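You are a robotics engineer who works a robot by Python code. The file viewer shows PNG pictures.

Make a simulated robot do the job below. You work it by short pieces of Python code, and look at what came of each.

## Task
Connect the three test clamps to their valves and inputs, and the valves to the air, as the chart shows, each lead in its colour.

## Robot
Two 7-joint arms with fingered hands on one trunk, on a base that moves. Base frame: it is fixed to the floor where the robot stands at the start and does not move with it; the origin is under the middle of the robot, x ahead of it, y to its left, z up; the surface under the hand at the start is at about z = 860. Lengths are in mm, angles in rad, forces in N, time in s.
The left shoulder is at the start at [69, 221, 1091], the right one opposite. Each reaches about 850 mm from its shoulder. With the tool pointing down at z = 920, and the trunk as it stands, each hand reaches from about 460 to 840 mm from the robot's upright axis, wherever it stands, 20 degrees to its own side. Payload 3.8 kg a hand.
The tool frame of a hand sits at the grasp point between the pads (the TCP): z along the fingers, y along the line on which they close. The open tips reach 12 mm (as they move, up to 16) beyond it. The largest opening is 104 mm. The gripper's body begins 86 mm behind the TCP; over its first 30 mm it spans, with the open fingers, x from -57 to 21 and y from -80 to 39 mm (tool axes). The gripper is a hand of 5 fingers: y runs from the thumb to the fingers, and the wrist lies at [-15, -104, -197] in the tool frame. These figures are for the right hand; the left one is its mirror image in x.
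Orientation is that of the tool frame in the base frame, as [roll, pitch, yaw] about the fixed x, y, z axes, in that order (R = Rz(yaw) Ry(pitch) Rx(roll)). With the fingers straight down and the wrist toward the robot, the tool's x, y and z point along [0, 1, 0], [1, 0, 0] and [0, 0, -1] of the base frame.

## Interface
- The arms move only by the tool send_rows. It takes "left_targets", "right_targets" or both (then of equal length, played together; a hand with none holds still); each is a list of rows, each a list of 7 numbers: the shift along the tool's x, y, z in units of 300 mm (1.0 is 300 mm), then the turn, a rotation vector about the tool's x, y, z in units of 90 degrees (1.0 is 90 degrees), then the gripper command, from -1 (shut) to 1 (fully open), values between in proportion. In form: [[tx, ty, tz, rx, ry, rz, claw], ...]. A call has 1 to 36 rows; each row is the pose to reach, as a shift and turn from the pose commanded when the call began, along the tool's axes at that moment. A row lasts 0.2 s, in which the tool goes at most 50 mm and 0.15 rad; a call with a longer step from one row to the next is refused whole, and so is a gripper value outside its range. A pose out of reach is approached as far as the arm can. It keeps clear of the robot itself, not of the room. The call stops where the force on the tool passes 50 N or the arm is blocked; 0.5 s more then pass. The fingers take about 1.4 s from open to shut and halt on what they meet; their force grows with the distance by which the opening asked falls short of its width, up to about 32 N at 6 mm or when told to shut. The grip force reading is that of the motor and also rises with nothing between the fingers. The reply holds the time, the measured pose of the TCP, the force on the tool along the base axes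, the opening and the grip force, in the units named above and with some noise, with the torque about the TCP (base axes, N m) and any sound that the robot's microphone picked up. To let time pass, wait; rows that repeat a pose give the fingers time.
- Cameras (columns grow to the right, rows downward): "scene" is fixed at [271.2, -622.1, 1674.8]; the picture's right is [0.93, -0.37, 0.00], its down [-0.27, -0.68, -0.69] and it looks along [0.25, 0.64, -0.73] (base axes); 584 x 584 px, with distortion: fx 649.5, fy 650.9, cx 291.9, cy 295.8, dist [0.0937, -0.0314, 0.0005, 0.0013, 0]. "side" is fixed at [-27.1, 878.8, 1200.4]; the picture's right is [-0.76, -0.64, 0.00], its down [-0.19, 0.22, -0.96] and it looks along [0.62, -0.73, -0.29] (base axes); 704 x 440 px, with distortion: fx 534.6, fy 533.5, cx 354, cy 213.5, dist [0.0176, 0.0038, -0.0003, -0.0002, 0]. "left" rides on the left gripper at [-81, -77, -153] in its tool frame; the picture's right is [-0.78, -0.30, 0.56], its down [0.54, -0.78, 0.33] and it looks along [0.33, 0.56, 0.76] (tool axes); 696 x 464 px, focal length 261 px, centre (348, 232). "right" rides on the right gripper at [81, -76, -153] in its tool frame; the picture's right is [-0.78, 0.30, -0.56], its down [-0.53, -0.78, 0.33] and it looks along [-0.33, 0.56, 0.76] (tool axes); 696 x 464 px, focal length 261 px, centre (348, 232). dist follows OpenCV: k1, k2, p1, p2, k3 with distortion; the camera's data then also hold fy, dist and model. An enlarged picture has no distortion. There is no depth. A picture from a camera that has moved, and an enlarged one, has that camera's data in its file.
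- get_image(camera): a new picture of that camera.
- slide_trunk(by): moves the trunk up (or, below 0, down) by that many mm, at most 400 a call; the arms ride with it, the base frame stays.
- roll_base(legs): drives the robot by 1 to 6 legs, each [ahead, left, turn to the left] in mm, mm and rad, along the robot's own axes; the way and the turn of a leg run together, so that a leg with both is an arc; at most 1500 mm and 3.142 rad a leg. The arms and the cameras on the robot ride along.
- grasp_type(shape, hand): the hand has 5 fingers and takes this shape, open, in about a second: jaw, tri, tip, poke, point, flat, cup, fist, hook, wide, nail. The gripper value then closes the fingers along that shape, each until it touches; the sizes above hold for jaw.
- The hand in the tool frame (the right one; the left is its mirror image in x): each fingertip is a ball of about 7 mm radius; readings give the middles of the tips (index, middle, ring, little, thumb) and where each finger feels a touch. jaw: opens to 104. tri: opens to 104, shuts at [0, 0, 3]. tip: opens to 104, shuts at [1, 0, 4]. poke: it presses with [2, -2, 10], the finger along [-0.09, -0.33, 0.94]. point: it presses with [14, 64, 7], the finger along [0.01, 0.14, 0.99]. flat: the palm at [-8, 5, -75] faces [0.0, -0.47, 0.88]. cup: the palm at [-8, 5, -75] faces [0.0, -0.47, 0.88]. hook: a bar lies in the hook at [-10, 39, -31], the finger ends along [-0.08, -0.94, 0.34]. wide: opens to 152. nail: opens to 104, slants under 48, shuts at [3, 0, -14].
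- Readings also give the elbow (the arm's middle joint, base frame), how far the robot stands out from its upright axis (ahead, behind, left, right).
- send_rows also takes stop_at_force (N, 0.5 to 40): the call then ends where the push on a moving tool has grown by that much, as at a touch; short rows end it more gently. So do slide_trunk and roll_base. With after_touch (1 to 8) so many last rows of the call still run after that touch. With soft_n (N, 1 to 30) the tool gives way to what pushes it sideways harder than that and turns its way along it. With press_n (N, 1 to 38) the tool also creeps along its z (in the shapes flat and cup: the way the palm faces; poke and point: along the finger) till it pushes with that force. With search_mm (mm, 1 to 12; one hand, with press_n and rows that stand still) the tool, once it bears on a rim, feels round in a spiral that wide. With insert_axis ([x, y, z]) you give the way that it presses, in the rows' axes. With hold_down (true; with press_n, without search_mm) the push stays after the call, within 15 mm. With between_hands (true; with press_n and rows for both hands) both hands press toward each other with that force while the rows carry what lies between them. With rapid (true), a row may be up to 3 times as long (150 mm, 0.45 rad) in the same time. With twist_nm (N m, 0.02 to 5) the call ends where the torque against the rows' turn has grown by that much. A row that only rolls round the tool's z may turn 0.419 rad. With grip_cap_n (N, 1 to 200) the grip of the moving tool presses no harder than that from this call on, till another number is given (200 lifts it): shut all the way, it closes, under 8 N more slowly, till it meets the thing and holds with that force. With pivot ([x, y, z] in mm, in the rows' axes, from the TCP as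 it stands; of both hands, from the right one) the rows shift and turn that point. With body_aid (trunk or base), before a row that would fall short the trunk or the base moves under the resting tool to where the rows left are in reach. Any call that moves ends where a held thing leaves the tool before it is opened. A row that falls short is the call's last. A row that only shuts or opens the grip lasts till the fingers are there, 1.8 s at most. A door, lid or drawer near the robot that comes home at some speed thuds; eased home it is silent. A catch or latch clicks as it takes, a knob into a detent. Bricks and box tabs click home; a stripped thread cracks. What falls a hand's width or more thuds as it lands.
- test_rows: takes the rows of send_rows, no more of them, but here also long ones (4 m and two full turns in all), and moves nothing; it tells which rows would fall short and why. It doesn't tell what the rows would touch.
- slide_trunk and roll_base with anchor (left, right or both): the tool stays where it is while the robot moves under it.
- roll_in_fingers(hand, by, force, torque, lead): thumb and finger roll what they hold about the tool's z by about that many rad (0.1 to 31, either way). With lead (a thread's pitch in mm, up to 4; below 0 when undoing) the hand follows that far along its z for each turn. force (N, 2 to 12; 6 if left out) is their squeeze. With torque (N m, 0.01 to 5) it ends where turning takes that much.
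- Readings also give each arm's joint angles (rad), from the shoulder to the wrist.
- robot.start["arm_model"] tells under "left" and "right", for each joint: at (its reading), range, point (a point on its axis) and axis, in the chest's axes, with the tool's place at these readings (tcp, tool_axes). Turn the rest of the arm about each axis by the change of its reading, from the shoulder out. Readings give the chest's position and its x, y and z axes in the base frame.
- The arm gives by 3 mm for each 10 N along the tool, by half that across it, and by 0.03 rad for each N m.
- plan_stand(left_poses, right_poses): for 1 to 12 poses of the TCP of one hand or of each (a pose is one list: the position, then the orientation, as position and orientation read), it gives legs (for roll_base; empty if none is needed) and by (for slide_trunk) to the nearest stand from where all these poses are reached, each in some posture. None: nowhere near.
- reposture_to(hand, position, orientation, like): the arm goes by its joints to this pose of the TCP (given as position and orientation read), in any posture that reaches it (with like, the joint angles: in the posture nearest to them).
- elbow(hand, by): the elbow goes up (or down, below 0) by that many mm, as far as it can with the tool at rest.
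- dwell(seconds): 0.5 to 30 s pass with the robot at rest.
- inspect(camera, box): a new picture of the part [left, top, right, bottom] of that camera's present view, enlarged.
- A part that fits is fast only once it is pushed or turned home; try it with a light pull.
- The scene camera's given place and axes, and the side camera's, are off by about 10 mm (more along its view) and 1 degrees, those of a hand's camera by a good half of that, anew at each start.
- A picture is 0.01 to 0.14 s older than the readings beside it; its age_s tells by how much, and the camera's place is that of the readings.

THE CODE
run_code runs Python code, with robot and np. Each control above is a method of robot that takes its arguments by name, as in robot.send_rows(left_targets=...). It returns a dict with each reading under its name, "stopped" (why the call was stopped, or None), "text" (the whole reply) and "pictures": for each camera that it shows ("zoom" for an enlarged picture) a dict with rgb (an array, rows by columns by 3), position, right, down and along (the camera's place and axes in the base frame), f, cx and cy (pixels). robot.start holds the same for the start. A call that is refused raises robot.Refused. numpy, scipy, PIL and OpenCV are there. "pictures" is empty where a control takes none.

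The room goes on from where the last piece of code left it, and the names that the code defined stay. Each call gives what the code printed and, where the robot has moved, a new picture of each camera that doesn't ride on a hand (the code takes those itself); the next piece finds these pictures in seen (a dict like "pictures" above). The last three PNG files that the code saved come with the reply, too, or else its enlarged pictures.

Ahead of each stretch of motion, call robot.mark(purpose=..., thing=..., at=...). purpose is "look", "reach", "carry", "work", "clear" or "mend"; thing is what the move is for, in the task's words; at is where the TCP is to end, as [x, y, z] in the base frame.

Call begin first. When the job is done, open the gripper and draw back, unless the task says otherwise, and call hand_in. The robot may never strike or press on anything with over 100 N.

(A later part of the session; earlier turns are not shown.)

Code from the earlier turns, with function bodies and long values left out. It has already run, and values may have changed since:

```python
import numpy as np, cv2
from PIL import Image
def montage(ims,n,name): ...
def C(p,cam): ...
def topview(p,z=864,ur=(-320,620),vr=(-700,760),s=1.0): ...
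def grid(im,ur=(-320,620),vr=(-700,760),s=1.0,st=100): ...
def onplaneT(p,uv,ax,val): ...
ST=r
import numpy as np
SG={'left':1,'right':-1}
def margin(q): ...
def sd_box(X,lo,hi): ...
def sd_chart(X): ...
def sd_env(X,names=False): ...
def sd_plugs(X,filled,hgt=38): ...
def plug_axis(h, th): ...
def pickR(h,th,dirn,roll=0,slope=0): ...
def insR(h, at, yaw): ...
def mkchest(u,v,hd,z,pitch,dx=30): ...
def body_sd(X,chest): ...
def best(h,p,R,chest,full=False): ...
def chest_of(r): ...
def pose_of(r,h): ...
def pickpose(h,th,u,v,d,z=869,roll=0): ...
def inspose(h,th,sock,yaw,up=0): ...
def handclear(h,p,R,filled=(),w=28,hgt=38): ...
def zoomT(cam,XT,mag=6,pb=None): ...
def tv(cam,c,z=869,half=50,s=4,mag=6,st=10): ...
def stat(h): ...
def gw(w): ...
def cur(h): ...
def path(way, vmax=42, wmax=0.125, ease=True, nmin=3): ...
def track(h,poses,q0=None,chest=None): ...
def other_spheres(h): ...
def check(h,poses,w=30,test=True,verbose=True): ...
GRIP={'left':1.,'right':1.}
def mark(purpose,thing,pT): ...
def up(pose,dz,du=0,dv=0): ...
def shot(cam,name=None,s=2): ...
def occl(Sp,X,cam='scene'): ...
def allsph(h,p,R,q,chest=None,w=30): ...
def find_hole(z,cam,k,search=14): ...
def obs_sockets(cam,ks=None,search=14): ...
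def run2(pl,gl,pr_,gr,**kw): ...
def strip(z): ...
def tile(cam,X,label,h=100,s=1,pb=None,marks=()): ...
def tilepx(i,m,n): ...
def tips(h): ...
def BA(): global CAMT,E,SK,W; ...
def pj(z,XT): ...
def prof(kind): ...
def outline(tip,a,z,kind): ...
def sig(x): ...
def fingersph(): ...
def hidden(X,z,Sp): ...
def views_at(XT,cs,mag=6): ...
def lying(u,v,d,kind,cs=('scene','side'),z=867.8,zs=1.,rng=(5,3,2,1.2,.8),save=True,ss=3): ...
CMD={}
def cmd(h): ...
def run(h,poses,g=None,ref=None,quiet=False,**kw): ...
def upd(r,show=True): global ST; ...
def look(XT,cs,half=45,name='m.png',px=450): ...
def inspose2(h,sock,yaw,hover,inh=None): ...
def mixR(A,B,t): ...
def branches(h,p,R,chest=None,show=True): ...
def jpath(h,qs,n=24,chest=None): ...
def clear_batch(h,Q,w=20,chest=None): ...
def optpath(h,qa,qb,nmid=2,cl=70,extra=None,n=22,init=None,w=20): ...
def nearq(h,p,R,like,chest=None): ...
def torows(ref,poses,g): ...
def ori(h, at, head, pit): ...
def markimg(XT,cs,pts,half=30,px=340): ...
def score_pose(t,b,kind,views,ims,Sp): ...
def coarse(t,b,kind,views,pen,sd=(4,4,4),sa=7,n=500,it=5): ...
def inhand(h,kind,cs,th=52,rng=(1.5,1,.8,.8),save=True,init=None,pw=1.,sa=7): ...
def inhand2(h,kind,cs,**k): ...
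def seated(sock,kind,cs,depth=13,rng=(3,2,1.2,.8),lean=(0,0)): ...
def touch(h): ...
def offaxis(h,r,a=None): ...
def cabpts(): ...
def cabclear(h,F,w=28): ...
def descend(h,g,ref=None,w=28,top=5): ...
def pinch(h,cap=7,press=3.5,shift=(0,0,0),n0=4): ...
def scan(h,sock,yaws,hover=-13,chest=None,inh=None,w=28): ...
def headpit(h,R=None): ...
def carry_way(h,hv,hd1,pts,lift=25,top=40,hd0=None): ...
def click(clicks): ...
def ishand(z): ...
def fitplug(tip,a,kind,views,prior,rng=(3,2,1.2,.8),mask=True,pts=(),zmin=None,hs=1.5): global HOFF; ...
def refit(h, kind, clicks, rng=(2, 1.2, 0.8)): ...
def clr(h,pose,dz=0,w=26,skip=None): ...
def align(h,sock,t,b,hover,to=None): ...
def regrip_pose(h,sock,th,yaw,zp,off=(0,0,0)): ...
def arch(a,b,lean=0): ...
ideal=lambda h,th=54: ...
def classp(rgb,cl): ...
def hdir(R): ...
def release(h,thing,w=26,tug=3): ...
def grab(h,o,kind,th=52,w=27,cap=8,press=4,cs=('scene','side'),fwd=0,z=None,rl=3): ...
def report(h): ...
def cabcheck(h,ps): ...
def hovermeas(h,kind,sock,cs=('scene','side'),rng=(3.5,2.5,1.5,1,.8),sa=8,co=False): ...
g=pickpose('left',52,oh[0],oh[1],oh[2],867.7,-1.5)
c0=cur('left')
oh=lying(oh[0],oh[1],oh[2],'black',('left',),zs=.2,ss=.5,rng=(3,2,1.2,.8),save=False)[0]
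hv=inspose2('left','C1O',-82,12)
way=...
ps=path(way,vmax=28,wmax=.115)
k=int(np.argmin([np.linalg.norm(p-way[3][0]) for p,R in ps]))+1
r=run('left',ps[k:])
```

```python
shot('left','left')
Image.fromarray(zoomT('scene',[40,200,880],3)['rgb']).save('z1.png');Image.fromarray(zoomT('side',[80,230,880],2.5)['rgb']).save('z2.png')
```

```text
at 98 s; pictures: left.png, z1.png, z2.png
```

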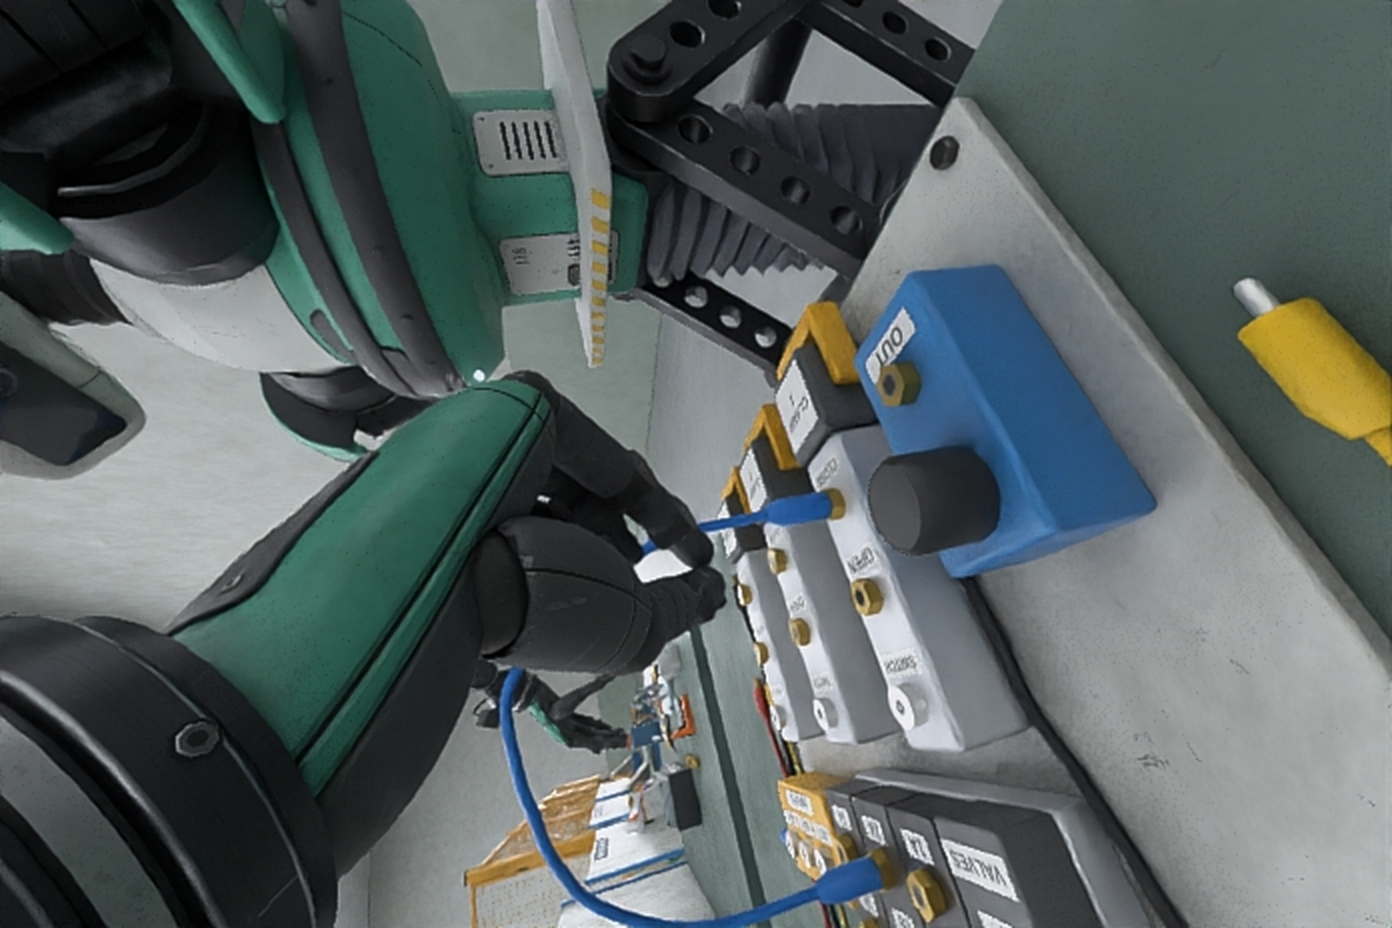

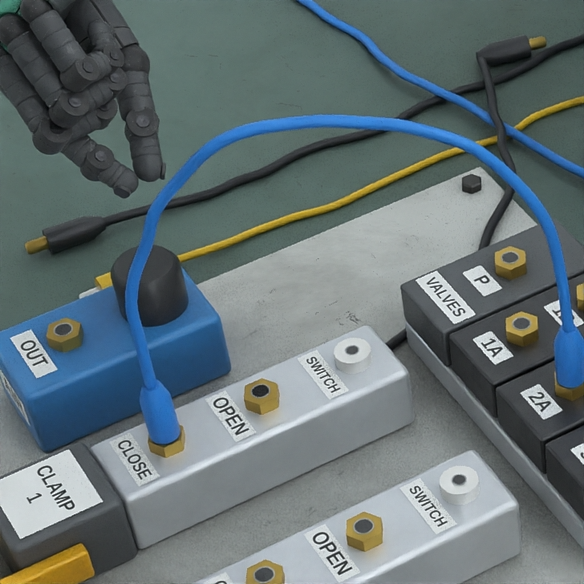

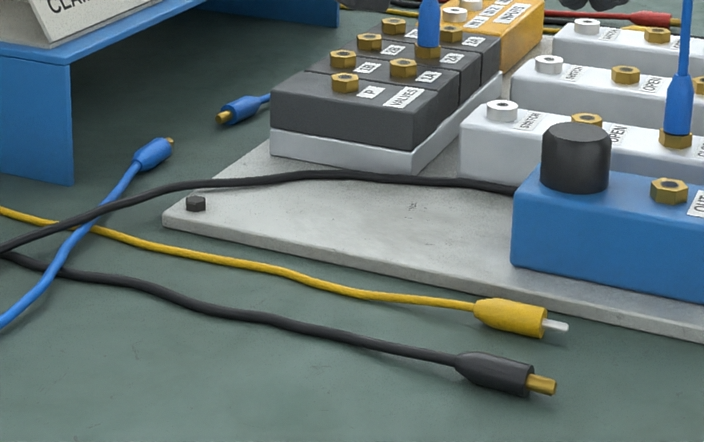

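```python
X=onplaneT(C(seen['scene'],'scene'),(238,173),2,868);print(X)
mark('mend','black lead',[X[0],X[1],868])
r=upd(robot.grasp_type(shape='nail',hand='left'));GRIP['left']=1.;print(ST['left_fingertips'])
CMD['left']=None;c0=cur('left')
tgt=pickpose('left',60,230,340,20,990)
way=[c0,(np.array([60,280,1030.]),mixR(c0[1],tgt[1],.45)),tgt]
ps=path(way,vmax=40,wmax=.13);check('left',ps,100);cabcheck('left',ps)
o,tl=lying(X[0],X[1],0,'black',('scene','side'),rng=(5,3,2,1.2,.8),save=False)
montage(tl+[cv2.resize(tv(c,(300,355)),(340,340)) for c in('scene','side')],4,'m.png')
```

```text
[283. 350. 868.]
t 98.5 stopped: None
[[0.1, 55.3, 3.8], [7.9, -2.9, -47.5], [25.2, -5.9, -55.7], [36.6, -7.7, -62.2], [-0.1, -58.0, 1.7]]
17 rows; min: hand 69@2, plugs 89@0, arm 166@16, other 472@16, body 149@0, joint% 6@9 knob  jump 0.24 qend [1.81, 0.92, -2.12, 1.6, -2.08, 1.7, -0.08]
   test: every row is in reach
   cable clear min 83@0
plug pinch u,v,dir,z,slope [276.6 349.  -10.  867.9  -0.9] edges [29, 24] sd [0.2 0.1 0.1 0.3 0.2]
at 99 s; pictures: scene, side, m.png
```

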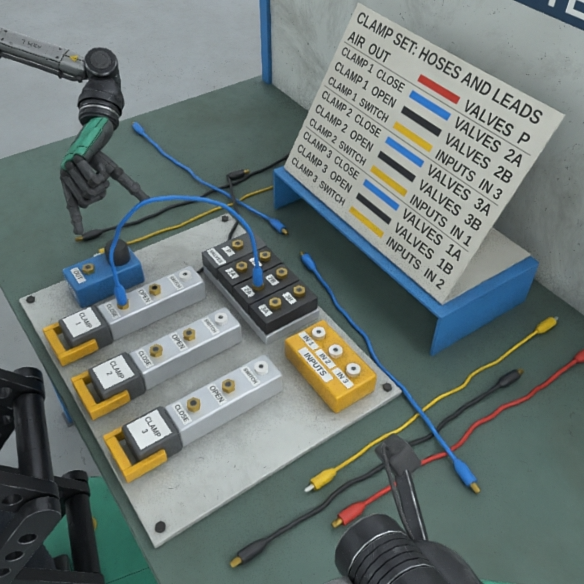

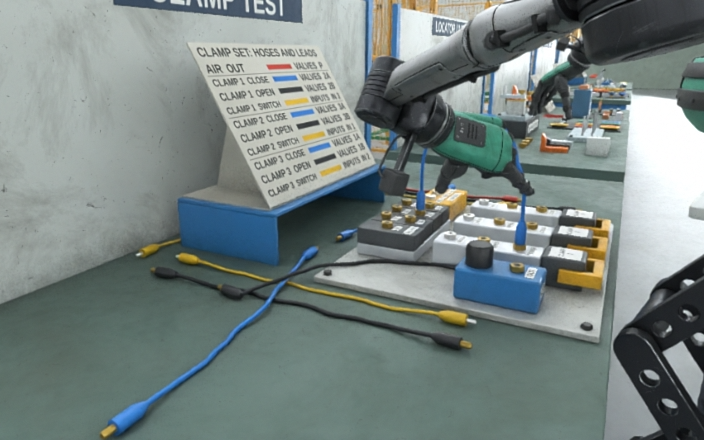

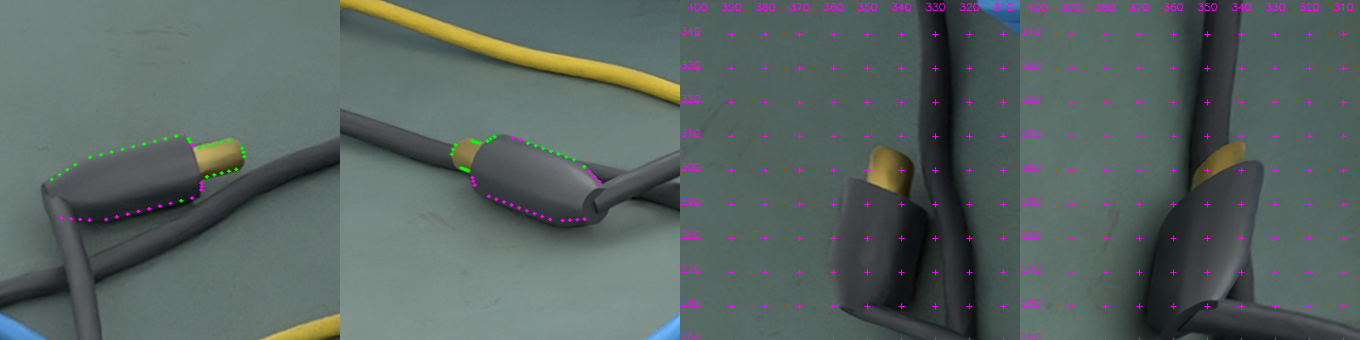

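```python
PN=np.array([0,0,-10.])
R=pickR('left',np.radians(60),np.radians(-10));tgt=(np.array([274,349,935.])-R@PN,R)
way=[c0,(np.array([70,270,1030.]),mixR(c0[1],tgt[1],.45)),(np.array([230,335,985.]),mixR(c0[1],tgt[1],.9)),tgt]
ps=path(way,vmax=40,wmax=.13);check('left',ps,60)
r=run('left',ps,g=np.maximum(gw(26),np.linspace(1,-1.5,len(ps))));print(ST['left_fingertips'])
p,R=cur('left');m=p+R@[0,0,-20]
montage(look(m,('scene','side','left'),half=55,name=None,px=560),3,'m.png')
```

```text
20 rows; min: hand 68@3, plugs 90@0, arm 149@19, other 479@19, body 163@0, joint% 10@9 knob  jump 0.21 qend [1.54, 1.05, -1.96, 1.56, -2.46, 1.26, -0.47]
   test: every row is in reach
t 103.0 stopped: None
left pinch [280.3 346.4 924.2] w 27.4 gf 0.1 F [-0.5  0.9  0.6] q [1.15, 1.08, -1.44, 1.56, -2.62, 1.37, -0.62] m 0.24 elbow [-102.4  451.6 1187.1] armclear 148
   err [-0.5 -1.4  1.2] [ 0.3  0.3 -0.2]
[[-2.0, 19.7, -13.7], [8.2, -3.0, -47.3], [25.2, -5.9, -55.7], [36.6, -7.7, -62.2], [-2.3, -20.6, -15.2]]
at 103 s; pictures: scene, side, m.png
```

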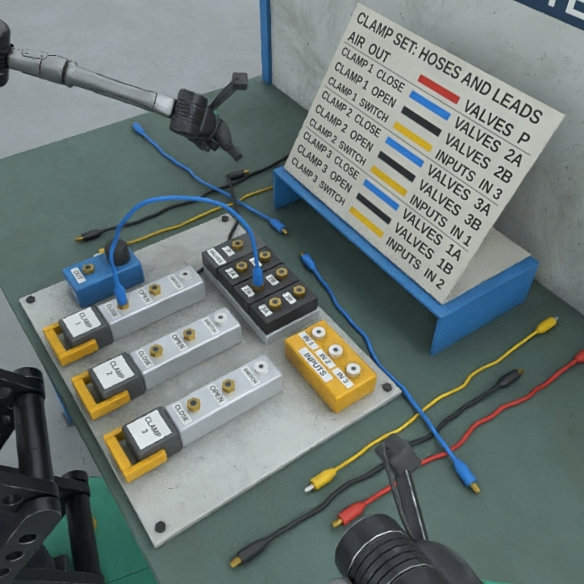

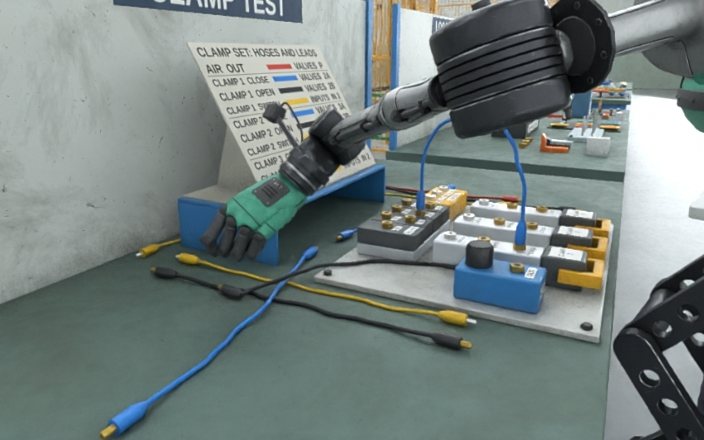

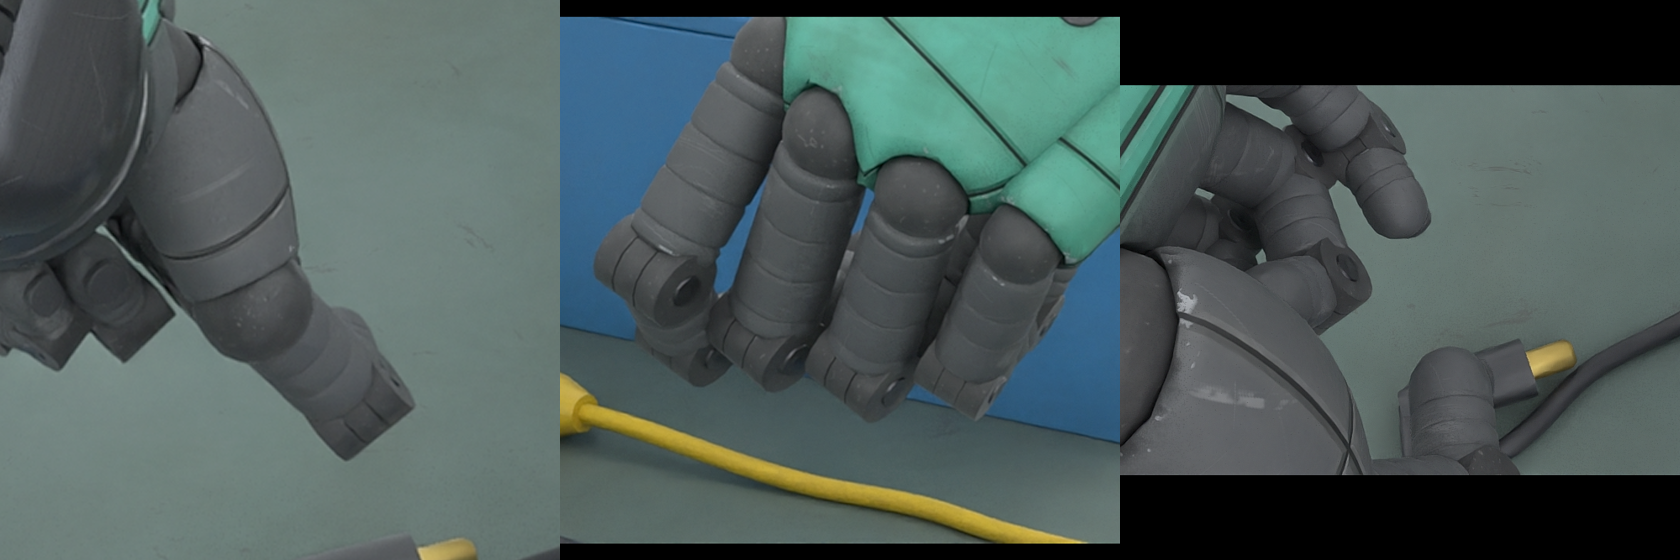

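```python
def bigtop(cam,ur,vr,s=1.5,z=864,mag=None):
    c=[np.mean(ur),np.mean(vr),z];zz=zoomT(cam,c,mag or 2);return grid(topview(zz,z,ur,vr,s),ur,vr,s,50)
ur,vr=(-200,480),(100,720)
montage([bigtop('scene',ur,vr,1.25,mag=1.6),bigtop('side',ur,vr,1.25,mag=1.05)],2,'m.png')
zs_=zoomT('side',[100,200,885],3);Image.fromarray(zs_['rgb']).save('z1.png');zc_=zoomT('scene',[120,220,885],4);Image.fromarray(zc_['rgb']).save('z2.png')
```

```text
at 103 s; pictures: m.png, z1.png, z2.png
```

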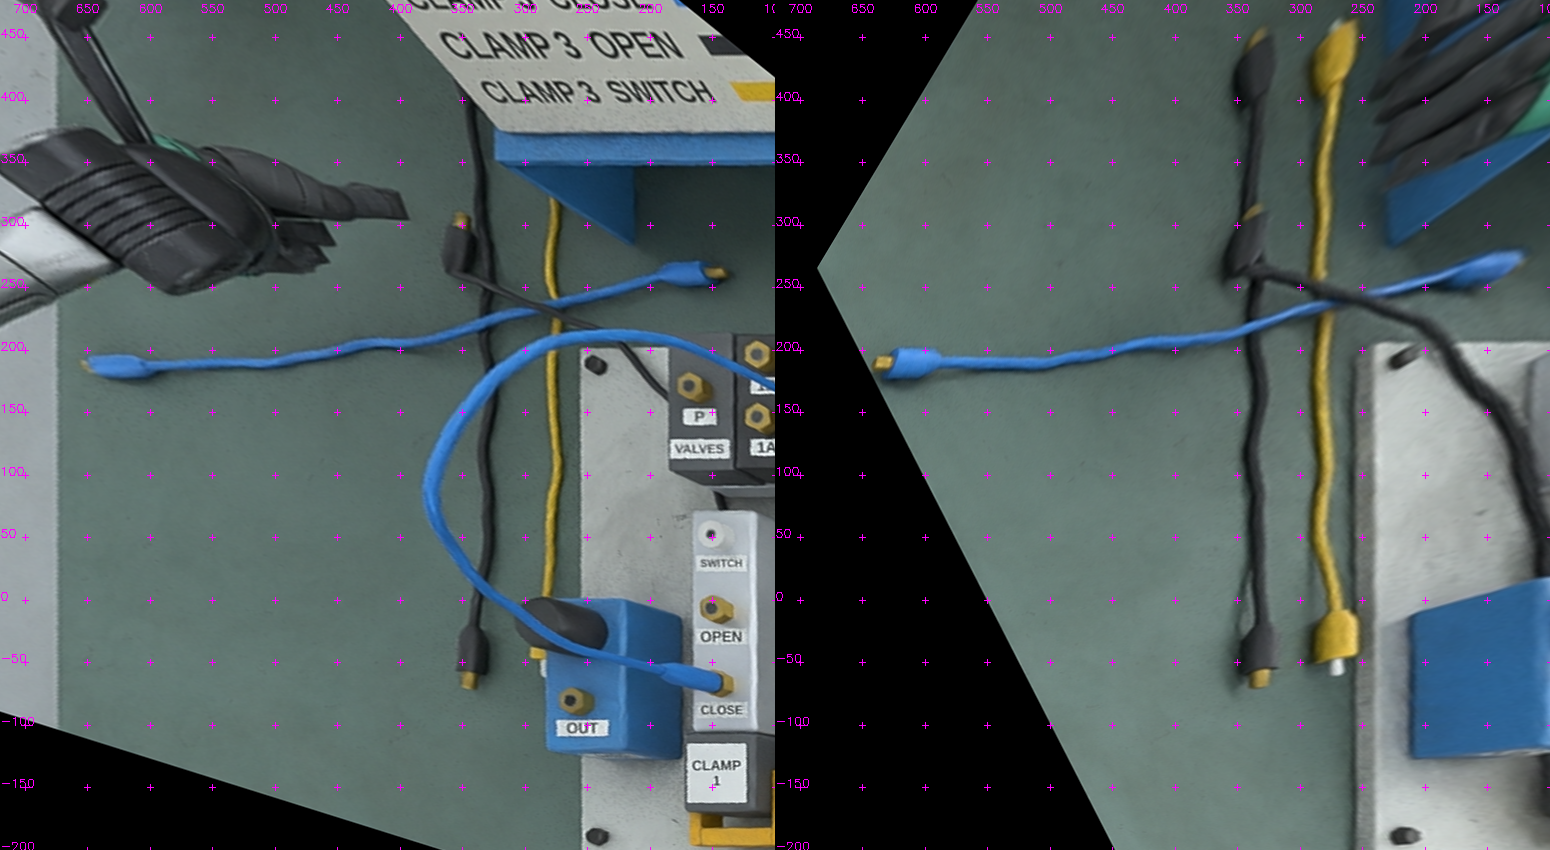

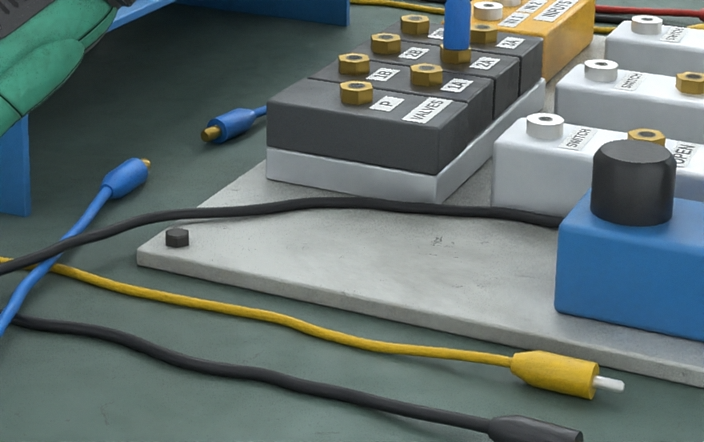

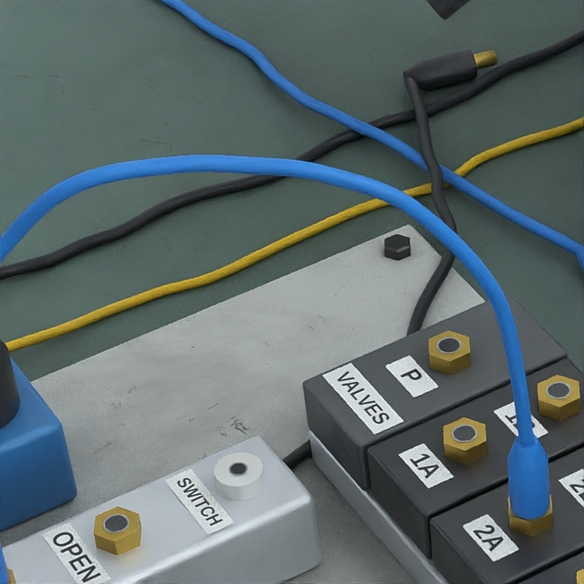

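```python
def PN(h):return np.array([-2.2*SG[h],-.5,-14.4])
def nailpose(h,u,v,d,z,th=90,roll=0):
    R=pickR(h,np.radians(th),np.radians(d),np.radians(roll));return np.array([u,v,z])-R@PN(h),R
oh=lying(276.6,349,-10,'black',('scene','side'),rng=(2,1.2,.8),save=False)[0]
g=nailpose('left',oh[0]+2,oh[1]+1,oh[2],876.5,85);mark('mend','black lead',g[0])
ps=path([cmd('left'),up(g,25),up(g,8)],vmax=20,wmax=.11);check('left',ps,26)
r=run('left',ps,g=gw(26))
o2,tl=lying(oh[0],oh[1],oh[2],'black',('left',),zs=.2,ss=.5,rng=(3,2,1.2,.8),save=False)
montage(look([oh[0],oh[1],875],('scene','side','left'),half=45,name=None,px=460),3,'m.png')
```

```text
plug pinch u,v,dir,z,slope [276.6 349.1 -10.2 867.9  -0.8] edges [32, 25] sd [0.2 0.1 0.1 0.3 0.2]
7 rows; min: hand 15@6, plugs 237@6, arm 75@6, other 464@6, body 244@6, joint% 28@0 table  jump 0.15 qend [1.23, 0.79, -1.52, 1.07, -2.34, 1.45, -1.04]
   test: every row is in reach
t 104.8 stopped: None
left pinch [280.  348.2 867.6] w 27.4 gf 0.1 F [ 0.3  1.6 -0.2] q [1.19, 0.79, -1.45, 1.06, -2.38, 1.47, -1.06] m 0.49 elbow [ -54.3  384.  1167.9] armclear 74
   err [ 1.9 -2.5  1.4] [ 0.1  0.2 -0.1]
plug pinch u,v,dir,z,slope [275.8 349.  -10.7 867.8   0. ] edges [23] sd [0.2 0.2 0.2 0.4 0.3]
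at 105 s; pictures: scene, side, m.png
```

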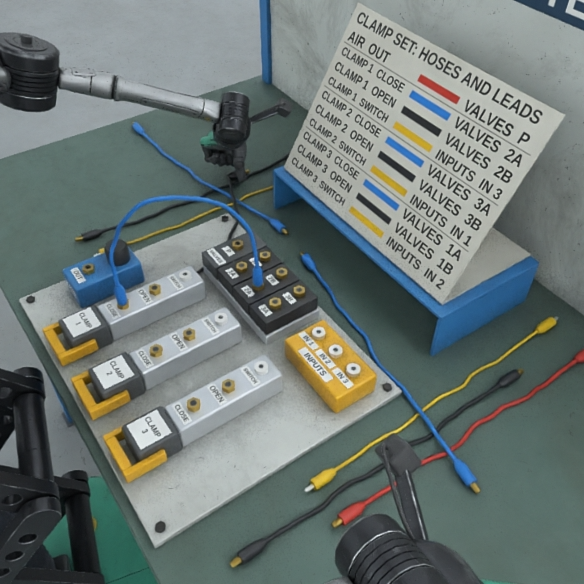

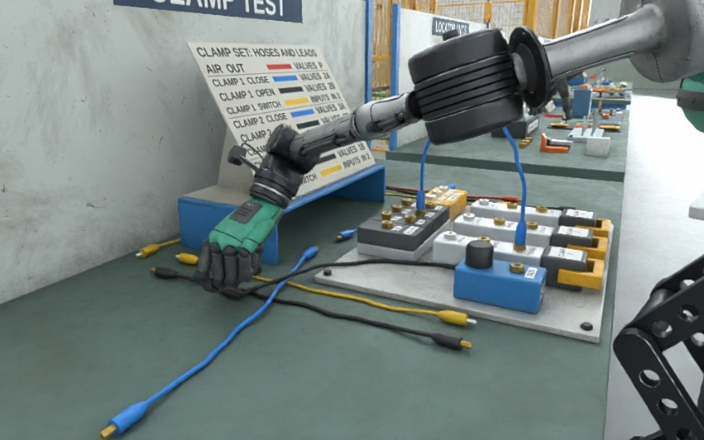

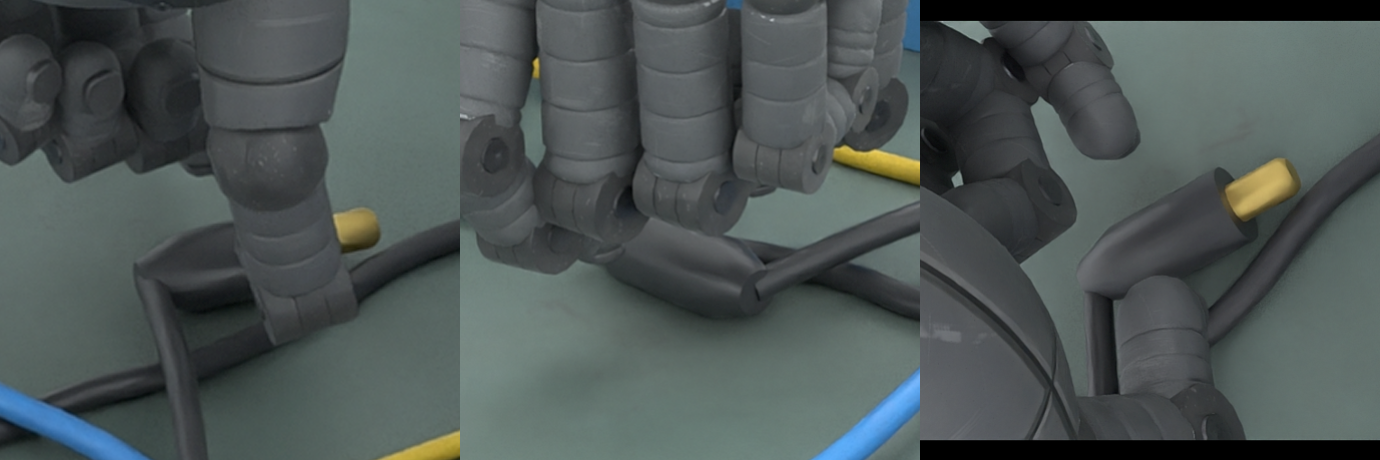

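```python
c0=cmd('left');d=np.array([-1.5,2,0])
r=run('left',[(c0[0]+d*f+[0,0,-z],c0[1]) for f,z in((.6,4),(1,8),(1,10.5))],stop_at_force=2.5)
c0=cmd('left')
r=run('left',[c0]*3,g=-1,grip_cap_n=5);print(ST['left_fingertips'])
montage(look([oh[0],oh[1],872],('scene','side','left'),half=45,name=None,px=400),3,'m.png')
```

```text
t 105.9 stopped: None
left pinch [276.8 354.3 856.6] w 27.4 gf 0.0 F [ 1.3 -0.1 -0.4] q [1.18, 0.79, -1.46, 1.05, -2.38, 1.45, -1.06] m 0.48 elbow [ -60.8  385.  1166.2] armclear 68
   err [0.2 1.6 0.9] [-0.1  0.1  0.1]
t 107.9 stopped: None
  > left_mean force: [0.2, -0.13, -0.09]
  > left_touch: [[-0.3, 7.4, -7.7], -, -, -, [0.1, -9.5, -7.3]]
  > right_mean force: [-0.09, -0.05, 0.15]
left pinch [277.  354.1 856.3] w 10.9 gf 5.5 F [-0.4  0.6  0.3] q [1.18, 0.78, -1.46, 1.05, -2.38, 1.45, -1.06] m 0.48 elbow [ -60.8  385.  1166.2] armclear 68
   err [0.4 1.4 0.6] [ 0.1  0.2 -0.1]
[[-4.1, 12.3, -14.0], [8.3, -3.1, -54.7], [24.7, -7.4, -62.9], [37.9, -6.8, -67.4], [-3.4, -13.7, -15.1]]
at 108 s; pictures: scene, side, m.png
```

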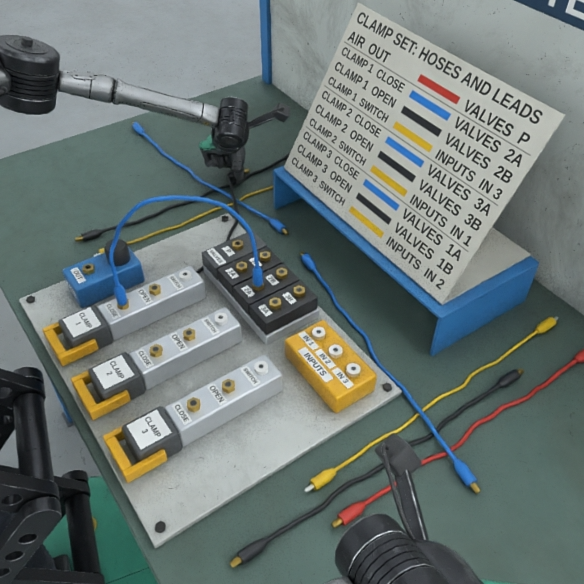

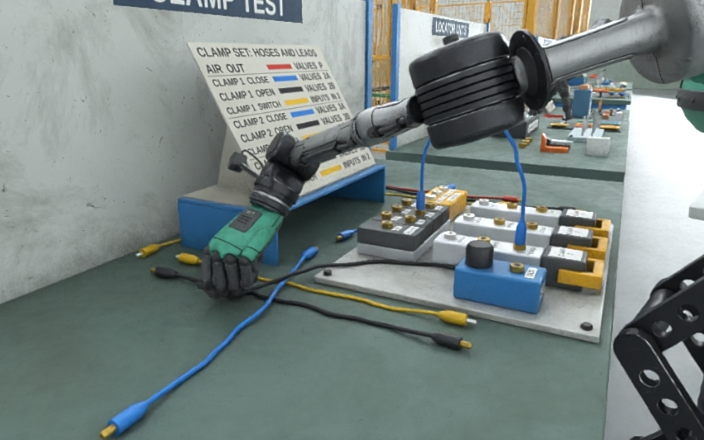

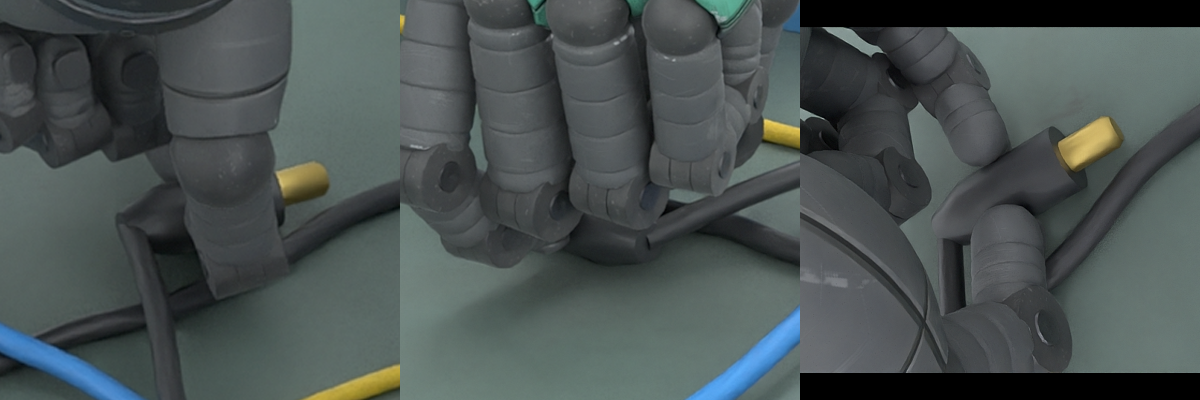

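```python
c0=cmd('left')
r=run('left',path([c0,up(c0,0,14,40)],vmax=12))
p,R=cur('left');m=p+R@PN('left')
o2,tl=lying(m[0],m[1],-8,'black',('left',),zs=.3,ss=1,rng=(3,2,1.2,.8),save=False)
montage(look(m,('scene','side'),half=45,name=None,px=340)+tl,3,'m.png')
```

```text
t 109.5 stopped: None
  > left_touch: [[-0.6, 6.7, -9.4], -, -, -, [0.4, -8.5, -7.5]]
left pinch [289.8 393.1 855.8] w 10.9 gf 4.3 F [ 0.2 -0.8  0.8] q [1.18, 0.79, -1.45, 0.93, -2.37, 1.36, -1.15] m 0.50 elbow [ -58.6  384.2 1165.7] armclear 71
   err [-0.8  0.5  0.1] [0.1 0.2 0. ]
plug pinch u,v,dir,z,slope [292.2 390.9  -9.7 867.8   0.2] edges [20] sd [0.2 0.3 0.3 0.7 0.4]
at 109 s; pictures: scene, side, m.png
```

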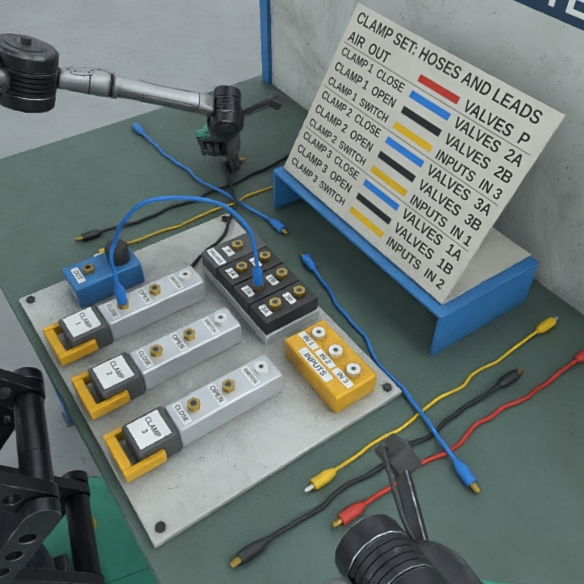

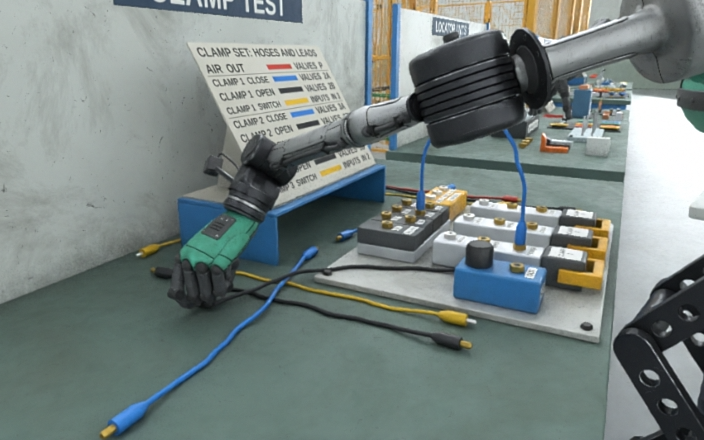

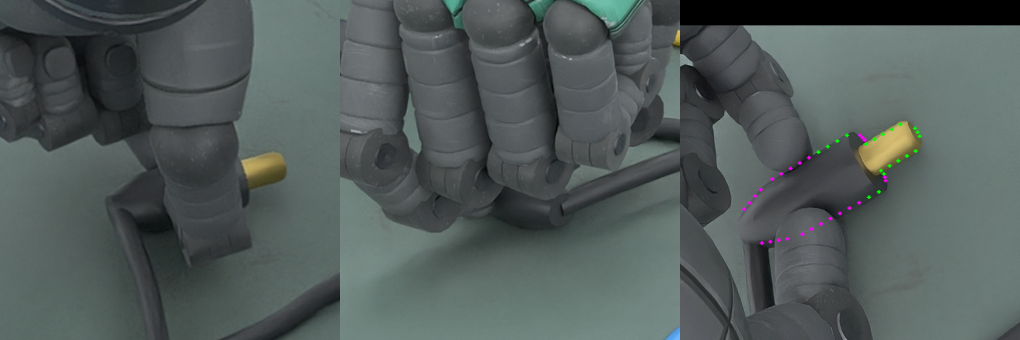

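```python
c0=cmd('left')
r=run('left',[c0,up(c0,-1),up(c0,-3.5)],g=gw(24))
r=pinch('left',cap=10,press=3,n0=3);print(ST['left_fingertips'])
p,R=cur('left');m=p+R@PN('left')
montage(look(m,('scene','side','left'),half=40,name=None,px=340),3,'m.png')
ch=chest_of(ST);at=plug_axis('left',np.radians(85))
for P_ in((-60,450,1340),(-30,450,1340),(120,450,1200)):
  for hd in(0,-30,-60,-90):
    o=[]
    for pit in(-30,-50,-70,-90):
        b=branches('left',np.array(P_,float),ori('left',at,hd,pit),ch,False);o.append('%.2f %s'%(b[1][0],b[1][1][4:].round(1).tolist()) if 1 in b else '-')
    print(P_,hd,o)
```

```text
t 111.3 stopped: None
left pinch [290.4 390.9 852.5] w 23.7 gf 0.1 F [-0.3  0.4 -0.6] q [1.18, 0.78, -1.45, 0.92, -2.37, 1.36, -1.15] m 0.50 elbow [ -52.8  380.6 1164.5] armclear 67
   err [-0.2 -1.7  0.3] [ 0.1  0.2 -0.1]
t 113.8 stopped: None
  > left_mean force: [0.02, 0.29, 1.77]
  > left_touch: [[-3.2, 9.4, -13.2], -, -, -, [-1.7, -8.4, -14.4]]
  > right_mean force: [-0.02, -0.23, -0.07]
left pinch [289.9 392.8 847.6] w 11.0 gf 10.3 F [-0.3  1.1  3.2] q [1.17, 0.78, -1.46, 0.91, -2.37, 1.35, -1.15] m 0.49 elbow [ -55.9  380.9 1164.7] armclear 65
   err [-0.7  0.1 -4.6] [0.2 0.  0.1]
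[[-3.1, 12.5, -14.7], [8.2, -3.3, -56.8], [24.9, -6.4, -64.0], [36.9, -6.5, -69.2], [-2.3, -14.3, -16.6]]
(-60, 450, 1340) 0 ['-0.03 [1.6, 1.9, 3.0]', '-', '-', '-']
(-60, 450, 1340) -30 ['0.16 [1.5, 1.8, 2.5]', '0.07 [1.6, 1.8, 2.5]', '-0.04 [1.6, 1.4, 2.4]', '-']
(-60, 450, 1340) -60 ['0.20 [-1.3, 1.8, -2.2]', '0.38 [-1.2, 1.6, -2.1]', '0.33 [-1.3, 1.7, -2.0]', '0.27 [-1.4, 1.7, -1.9]']
(-60, 450, 1340) -90 ['0.17 [-1.1, 1.8, -2.6]', '0.29 [-0.9, 1.7, -2.5]', '0.41 [-0.7, 1.6, -2.5]', '0.53 [-0.6, 1.4, -2.4]']
(-30, 450, 1340) 0 ['-', '-', '-', '-']
(-30, 450, 1340) -30 ['0.16 [1.6, 1.8, 2.6]', '0.09 [1.7, 1.7, 2.6]', '-0.03 [1.7, 1.3, 2.4]', '-']
(-30, 450, 1340) -60 ['0.21 [1.4, 1.8, 2.2]', '0.40 [-1.3, 1.6, -2.1]', '0.36 [-1.4, 1.6, -2.0]', '0.29 [-1.5, 1.7, -1.9]']
(-30, 450, 1340) -90 ['0.19 [-1.1, 1.8, -2.6]', '0.30 [-1.0, 1.7, -2.5]', '0.43 [-0.8, 1.6, -2.5]', '0.59 [-0.7, 1.4, -2.4]']
(120, 450, 1200) 0 ['0.24 [2.2, 1.8, -2.5]', '0.08 [2.5, 1.4, -2.4]', '-0.01 [-2.8, 1.0, 1.3]', '0.04 [-2.7, 1.4, 2.0]']
(120, 450, 1200) -30 ['0.28 [-2.4, 1.7, -1.7]', '0.17 [2.2, 0.8, 2.1]', '0.14 [2.4, 1.2, 1.9]', '0.18 [2.5, 1.5, 1.8]']
(120, 450, 1200) -60 ['0.50 [-1.9, 1.5, -2.3]', '0.51 [-1.9, 1.5, -2.3]', '0.54 [-1.8, 1.4, -2.4]', '0.58 [-1.6, 1.3, -2.4]']
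(120, 450, 1200) -90 ['0.47 [1.5, 1.5, 1.9]', '0.38 [1.4, 1.6, 2.1]', '0.31 [1.3, 1.7, 2.2]', '0.37 [-1.2, 1.6, -2.6]']
at 114 s; pictures: scene, side, m.png
```

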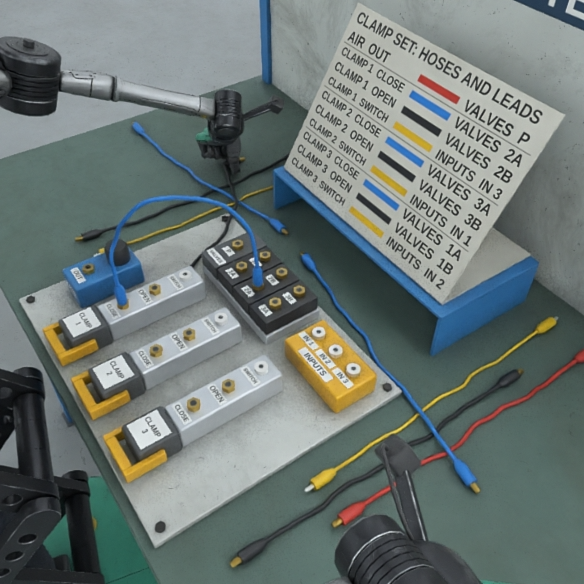

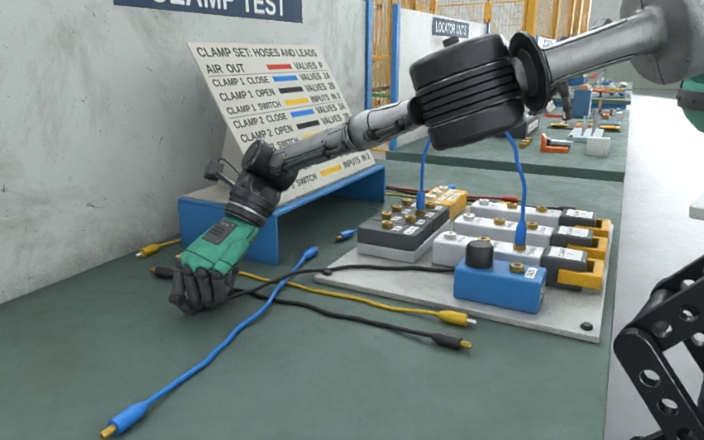

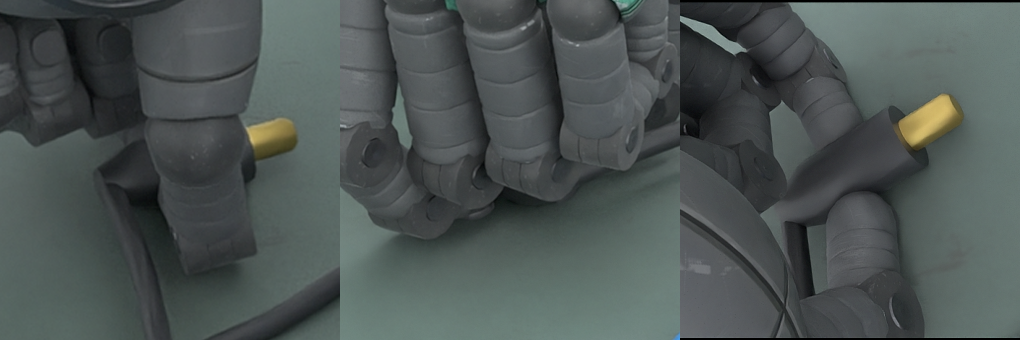

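```python
def npose(P_,hd,pit,h='left',th=85):
    R=ori(h,plug_axis(h,np.radians(th)),hd,pit);return np.array(P_,float)-R@PN(h),R
c0=cur('left');CMD['left']=(c0[0]+[0,0,-1.5],c0[1]);c0=cmd('left')
way=[c0,up(c0,14),npose((325,435,935),-18,-12),npose((290,410,1120),-40,-35),npose((150,300,1335),-60,-55),npose((60,340,1390),-65,-60),npose((-65,450,1375),-70,-60)]
ps=path(way,vmax=34,wmax=.12);o=check('left',ps,15);print(track('left',ps)[::4].round(2).tolist())
```

```text
28 rows; min: hand 4@0, plugs 275@0, arm 69@0, other 464@0, body 240@0, joint% 19@26 table  jump 0.45 qend [2.07, 2.37, -1.08, 2.02, -0.86, 1.37, -2.29]
   test: every row is in reach
[[1.17, 0.79, -1.43, 0.93, -2.38, 1.37, -1.15], [1.22, 1.13, -1.37, 1.27, -2.4, 1.1, -1.22], [1.26, 1.46, -1.25, 1.65, -2.26, 0.9, -1.33], [0.98, 1.65, -0.78, 1.88, -1.99, 0.83, -1.43], [1.11, 1.83, -0.72, 2.1, -1.71, 0.78, -1.46], [1.44, 2.1, -0.81, 2.17, -1.16, 0.8, -1.82], [1.88, 2.34, -1.02, 2.13, -0.87, 1.14, -2.19]]
at 114 s; pictures: scene, side
```

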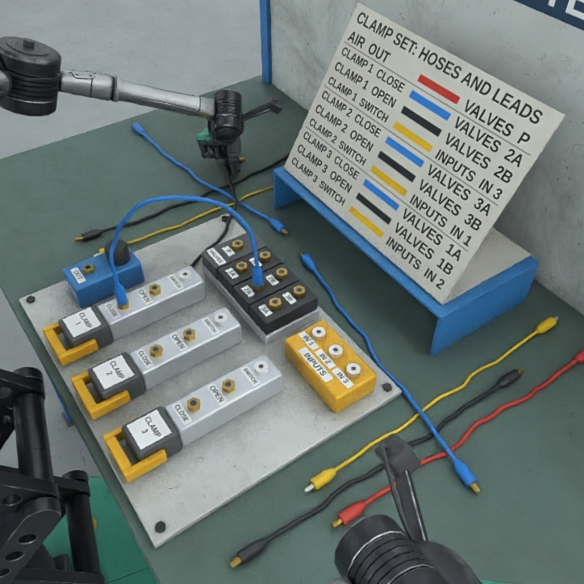

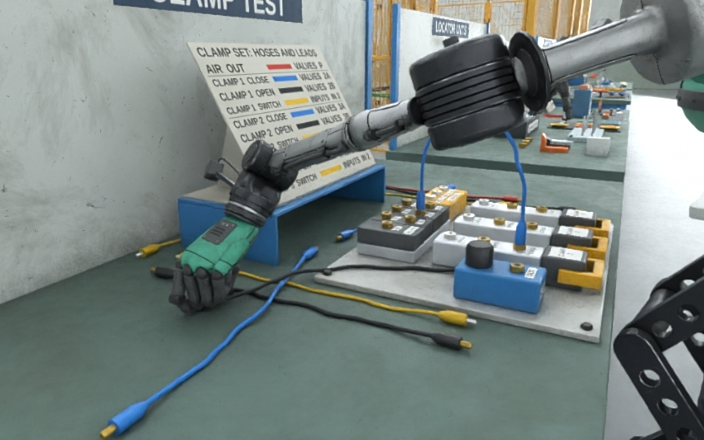

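```python
mark('mend','black lead',ps[-1][0])
r=run('left',ps,grip_cap_n=14);print(ST['left_fingertips'])
```

```text
t 119.8 stopped: None
  > left_touch: [[-2.7, 6.9, -14.1], -, -, -, [-2.8, -7.6, -15.2]]
left pinch [ -58.4  436.  1365.6] w 9.4 gf 13.7 F [-0.3  0.6  0. ] q [2.03, 2.4, -1.07, 2.03, -0.83, 1.34, -2.32] m 0.17 elbow [-433.4  506.8 1191.7] armclear 317
   err [0.8 0.4 0.3] [-0.4 -0.3 -0.1]
[[-3.1, 10.1, -14.0], [8.5, -2.0, -57.8], [25.1, -4.9, -64.9], [37.2, -6.2, -70.7], [-2.8, -14.5, -16.3]]
at 120 s; pictures: scene, side
```

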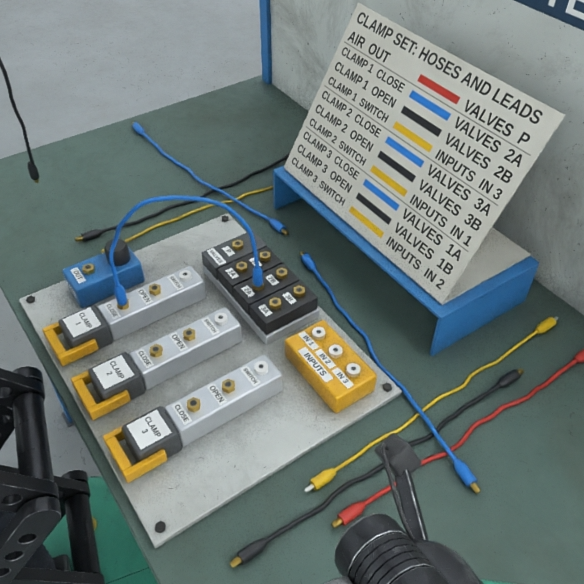

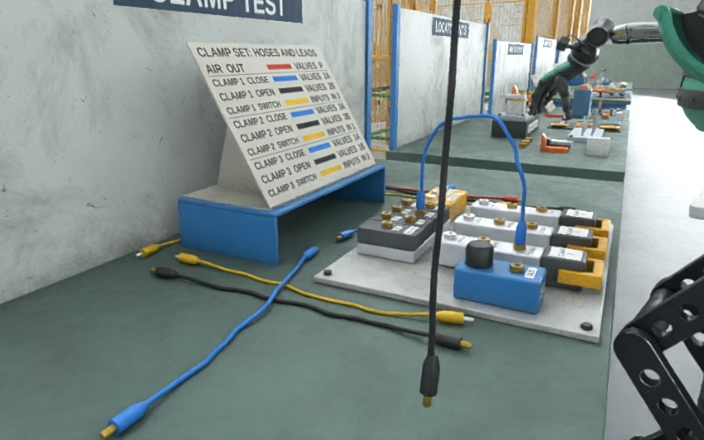

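```python
c0=cmd('left');cen=np.array([-108,440,862.])
def arcp(a,rr,v):return [cen[0]+rr*np.cos(np.radians(a)),v,cen[2]+rr*np.sin(np.radians(a))]
way=[c0,npose((-100,445,1345),-70,-60),npose(arcp(78,462,442),-66,-58),npose(arcp(58,455,438),-52,-48),npose(arcp(36,452,434),-32,-32),npose(arcp(15,458,430),-12,-14),npose((362,425,900),-2,-2),npose((364,424,874),0,0)]
ps=path(way,vmax=34,wmax=.12);o=check('left',ps,15)
mark('mend','black lead',ps[-1][0])
r=run('left',ps)
```

```text
25 rows; min: hand 4@24, plugs 339@24, arm 86@21, other 455@21, body 230@21, joint% 7@2 table NaN jump 0.40 qend [nan, nan, nan, nan, nan, nan, nan]
   test: left hand would fall short: row 23, 24, 25 (row 23: the arm is stretched; short by 21.0 mm and 0.07 rad; the last pose is in reach with the trunk moved by -200.0 mm; with body_aid the robot looks for a place from which the rows are in reach)
t 128.1 stopped: None
  > left_touch: [[-4.3, 6.5, -13.7], -, -, -, [-2.7, -9.6, -14.8]]
  > left hand out of reach, approached as far as the arm can: row 23 (row 23: the arm is stretched; short by 21.0 mm and 0.07 rad)
left pinch [355.7 426.9 906.6] w 9.3 gf 14.1 F [ 0.5  0.2 -0.9] q [1.36, 0.47, -1.7, 0.22, -2.07, 1.14, -1.37] m 0.19 elbow [ -21.8  294.3 1188.5] armclear 73
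   err [-8.1  2.4 50.8] [-0.4 -5.8 -4.9]
at 128 s; pictures: scene, side
```

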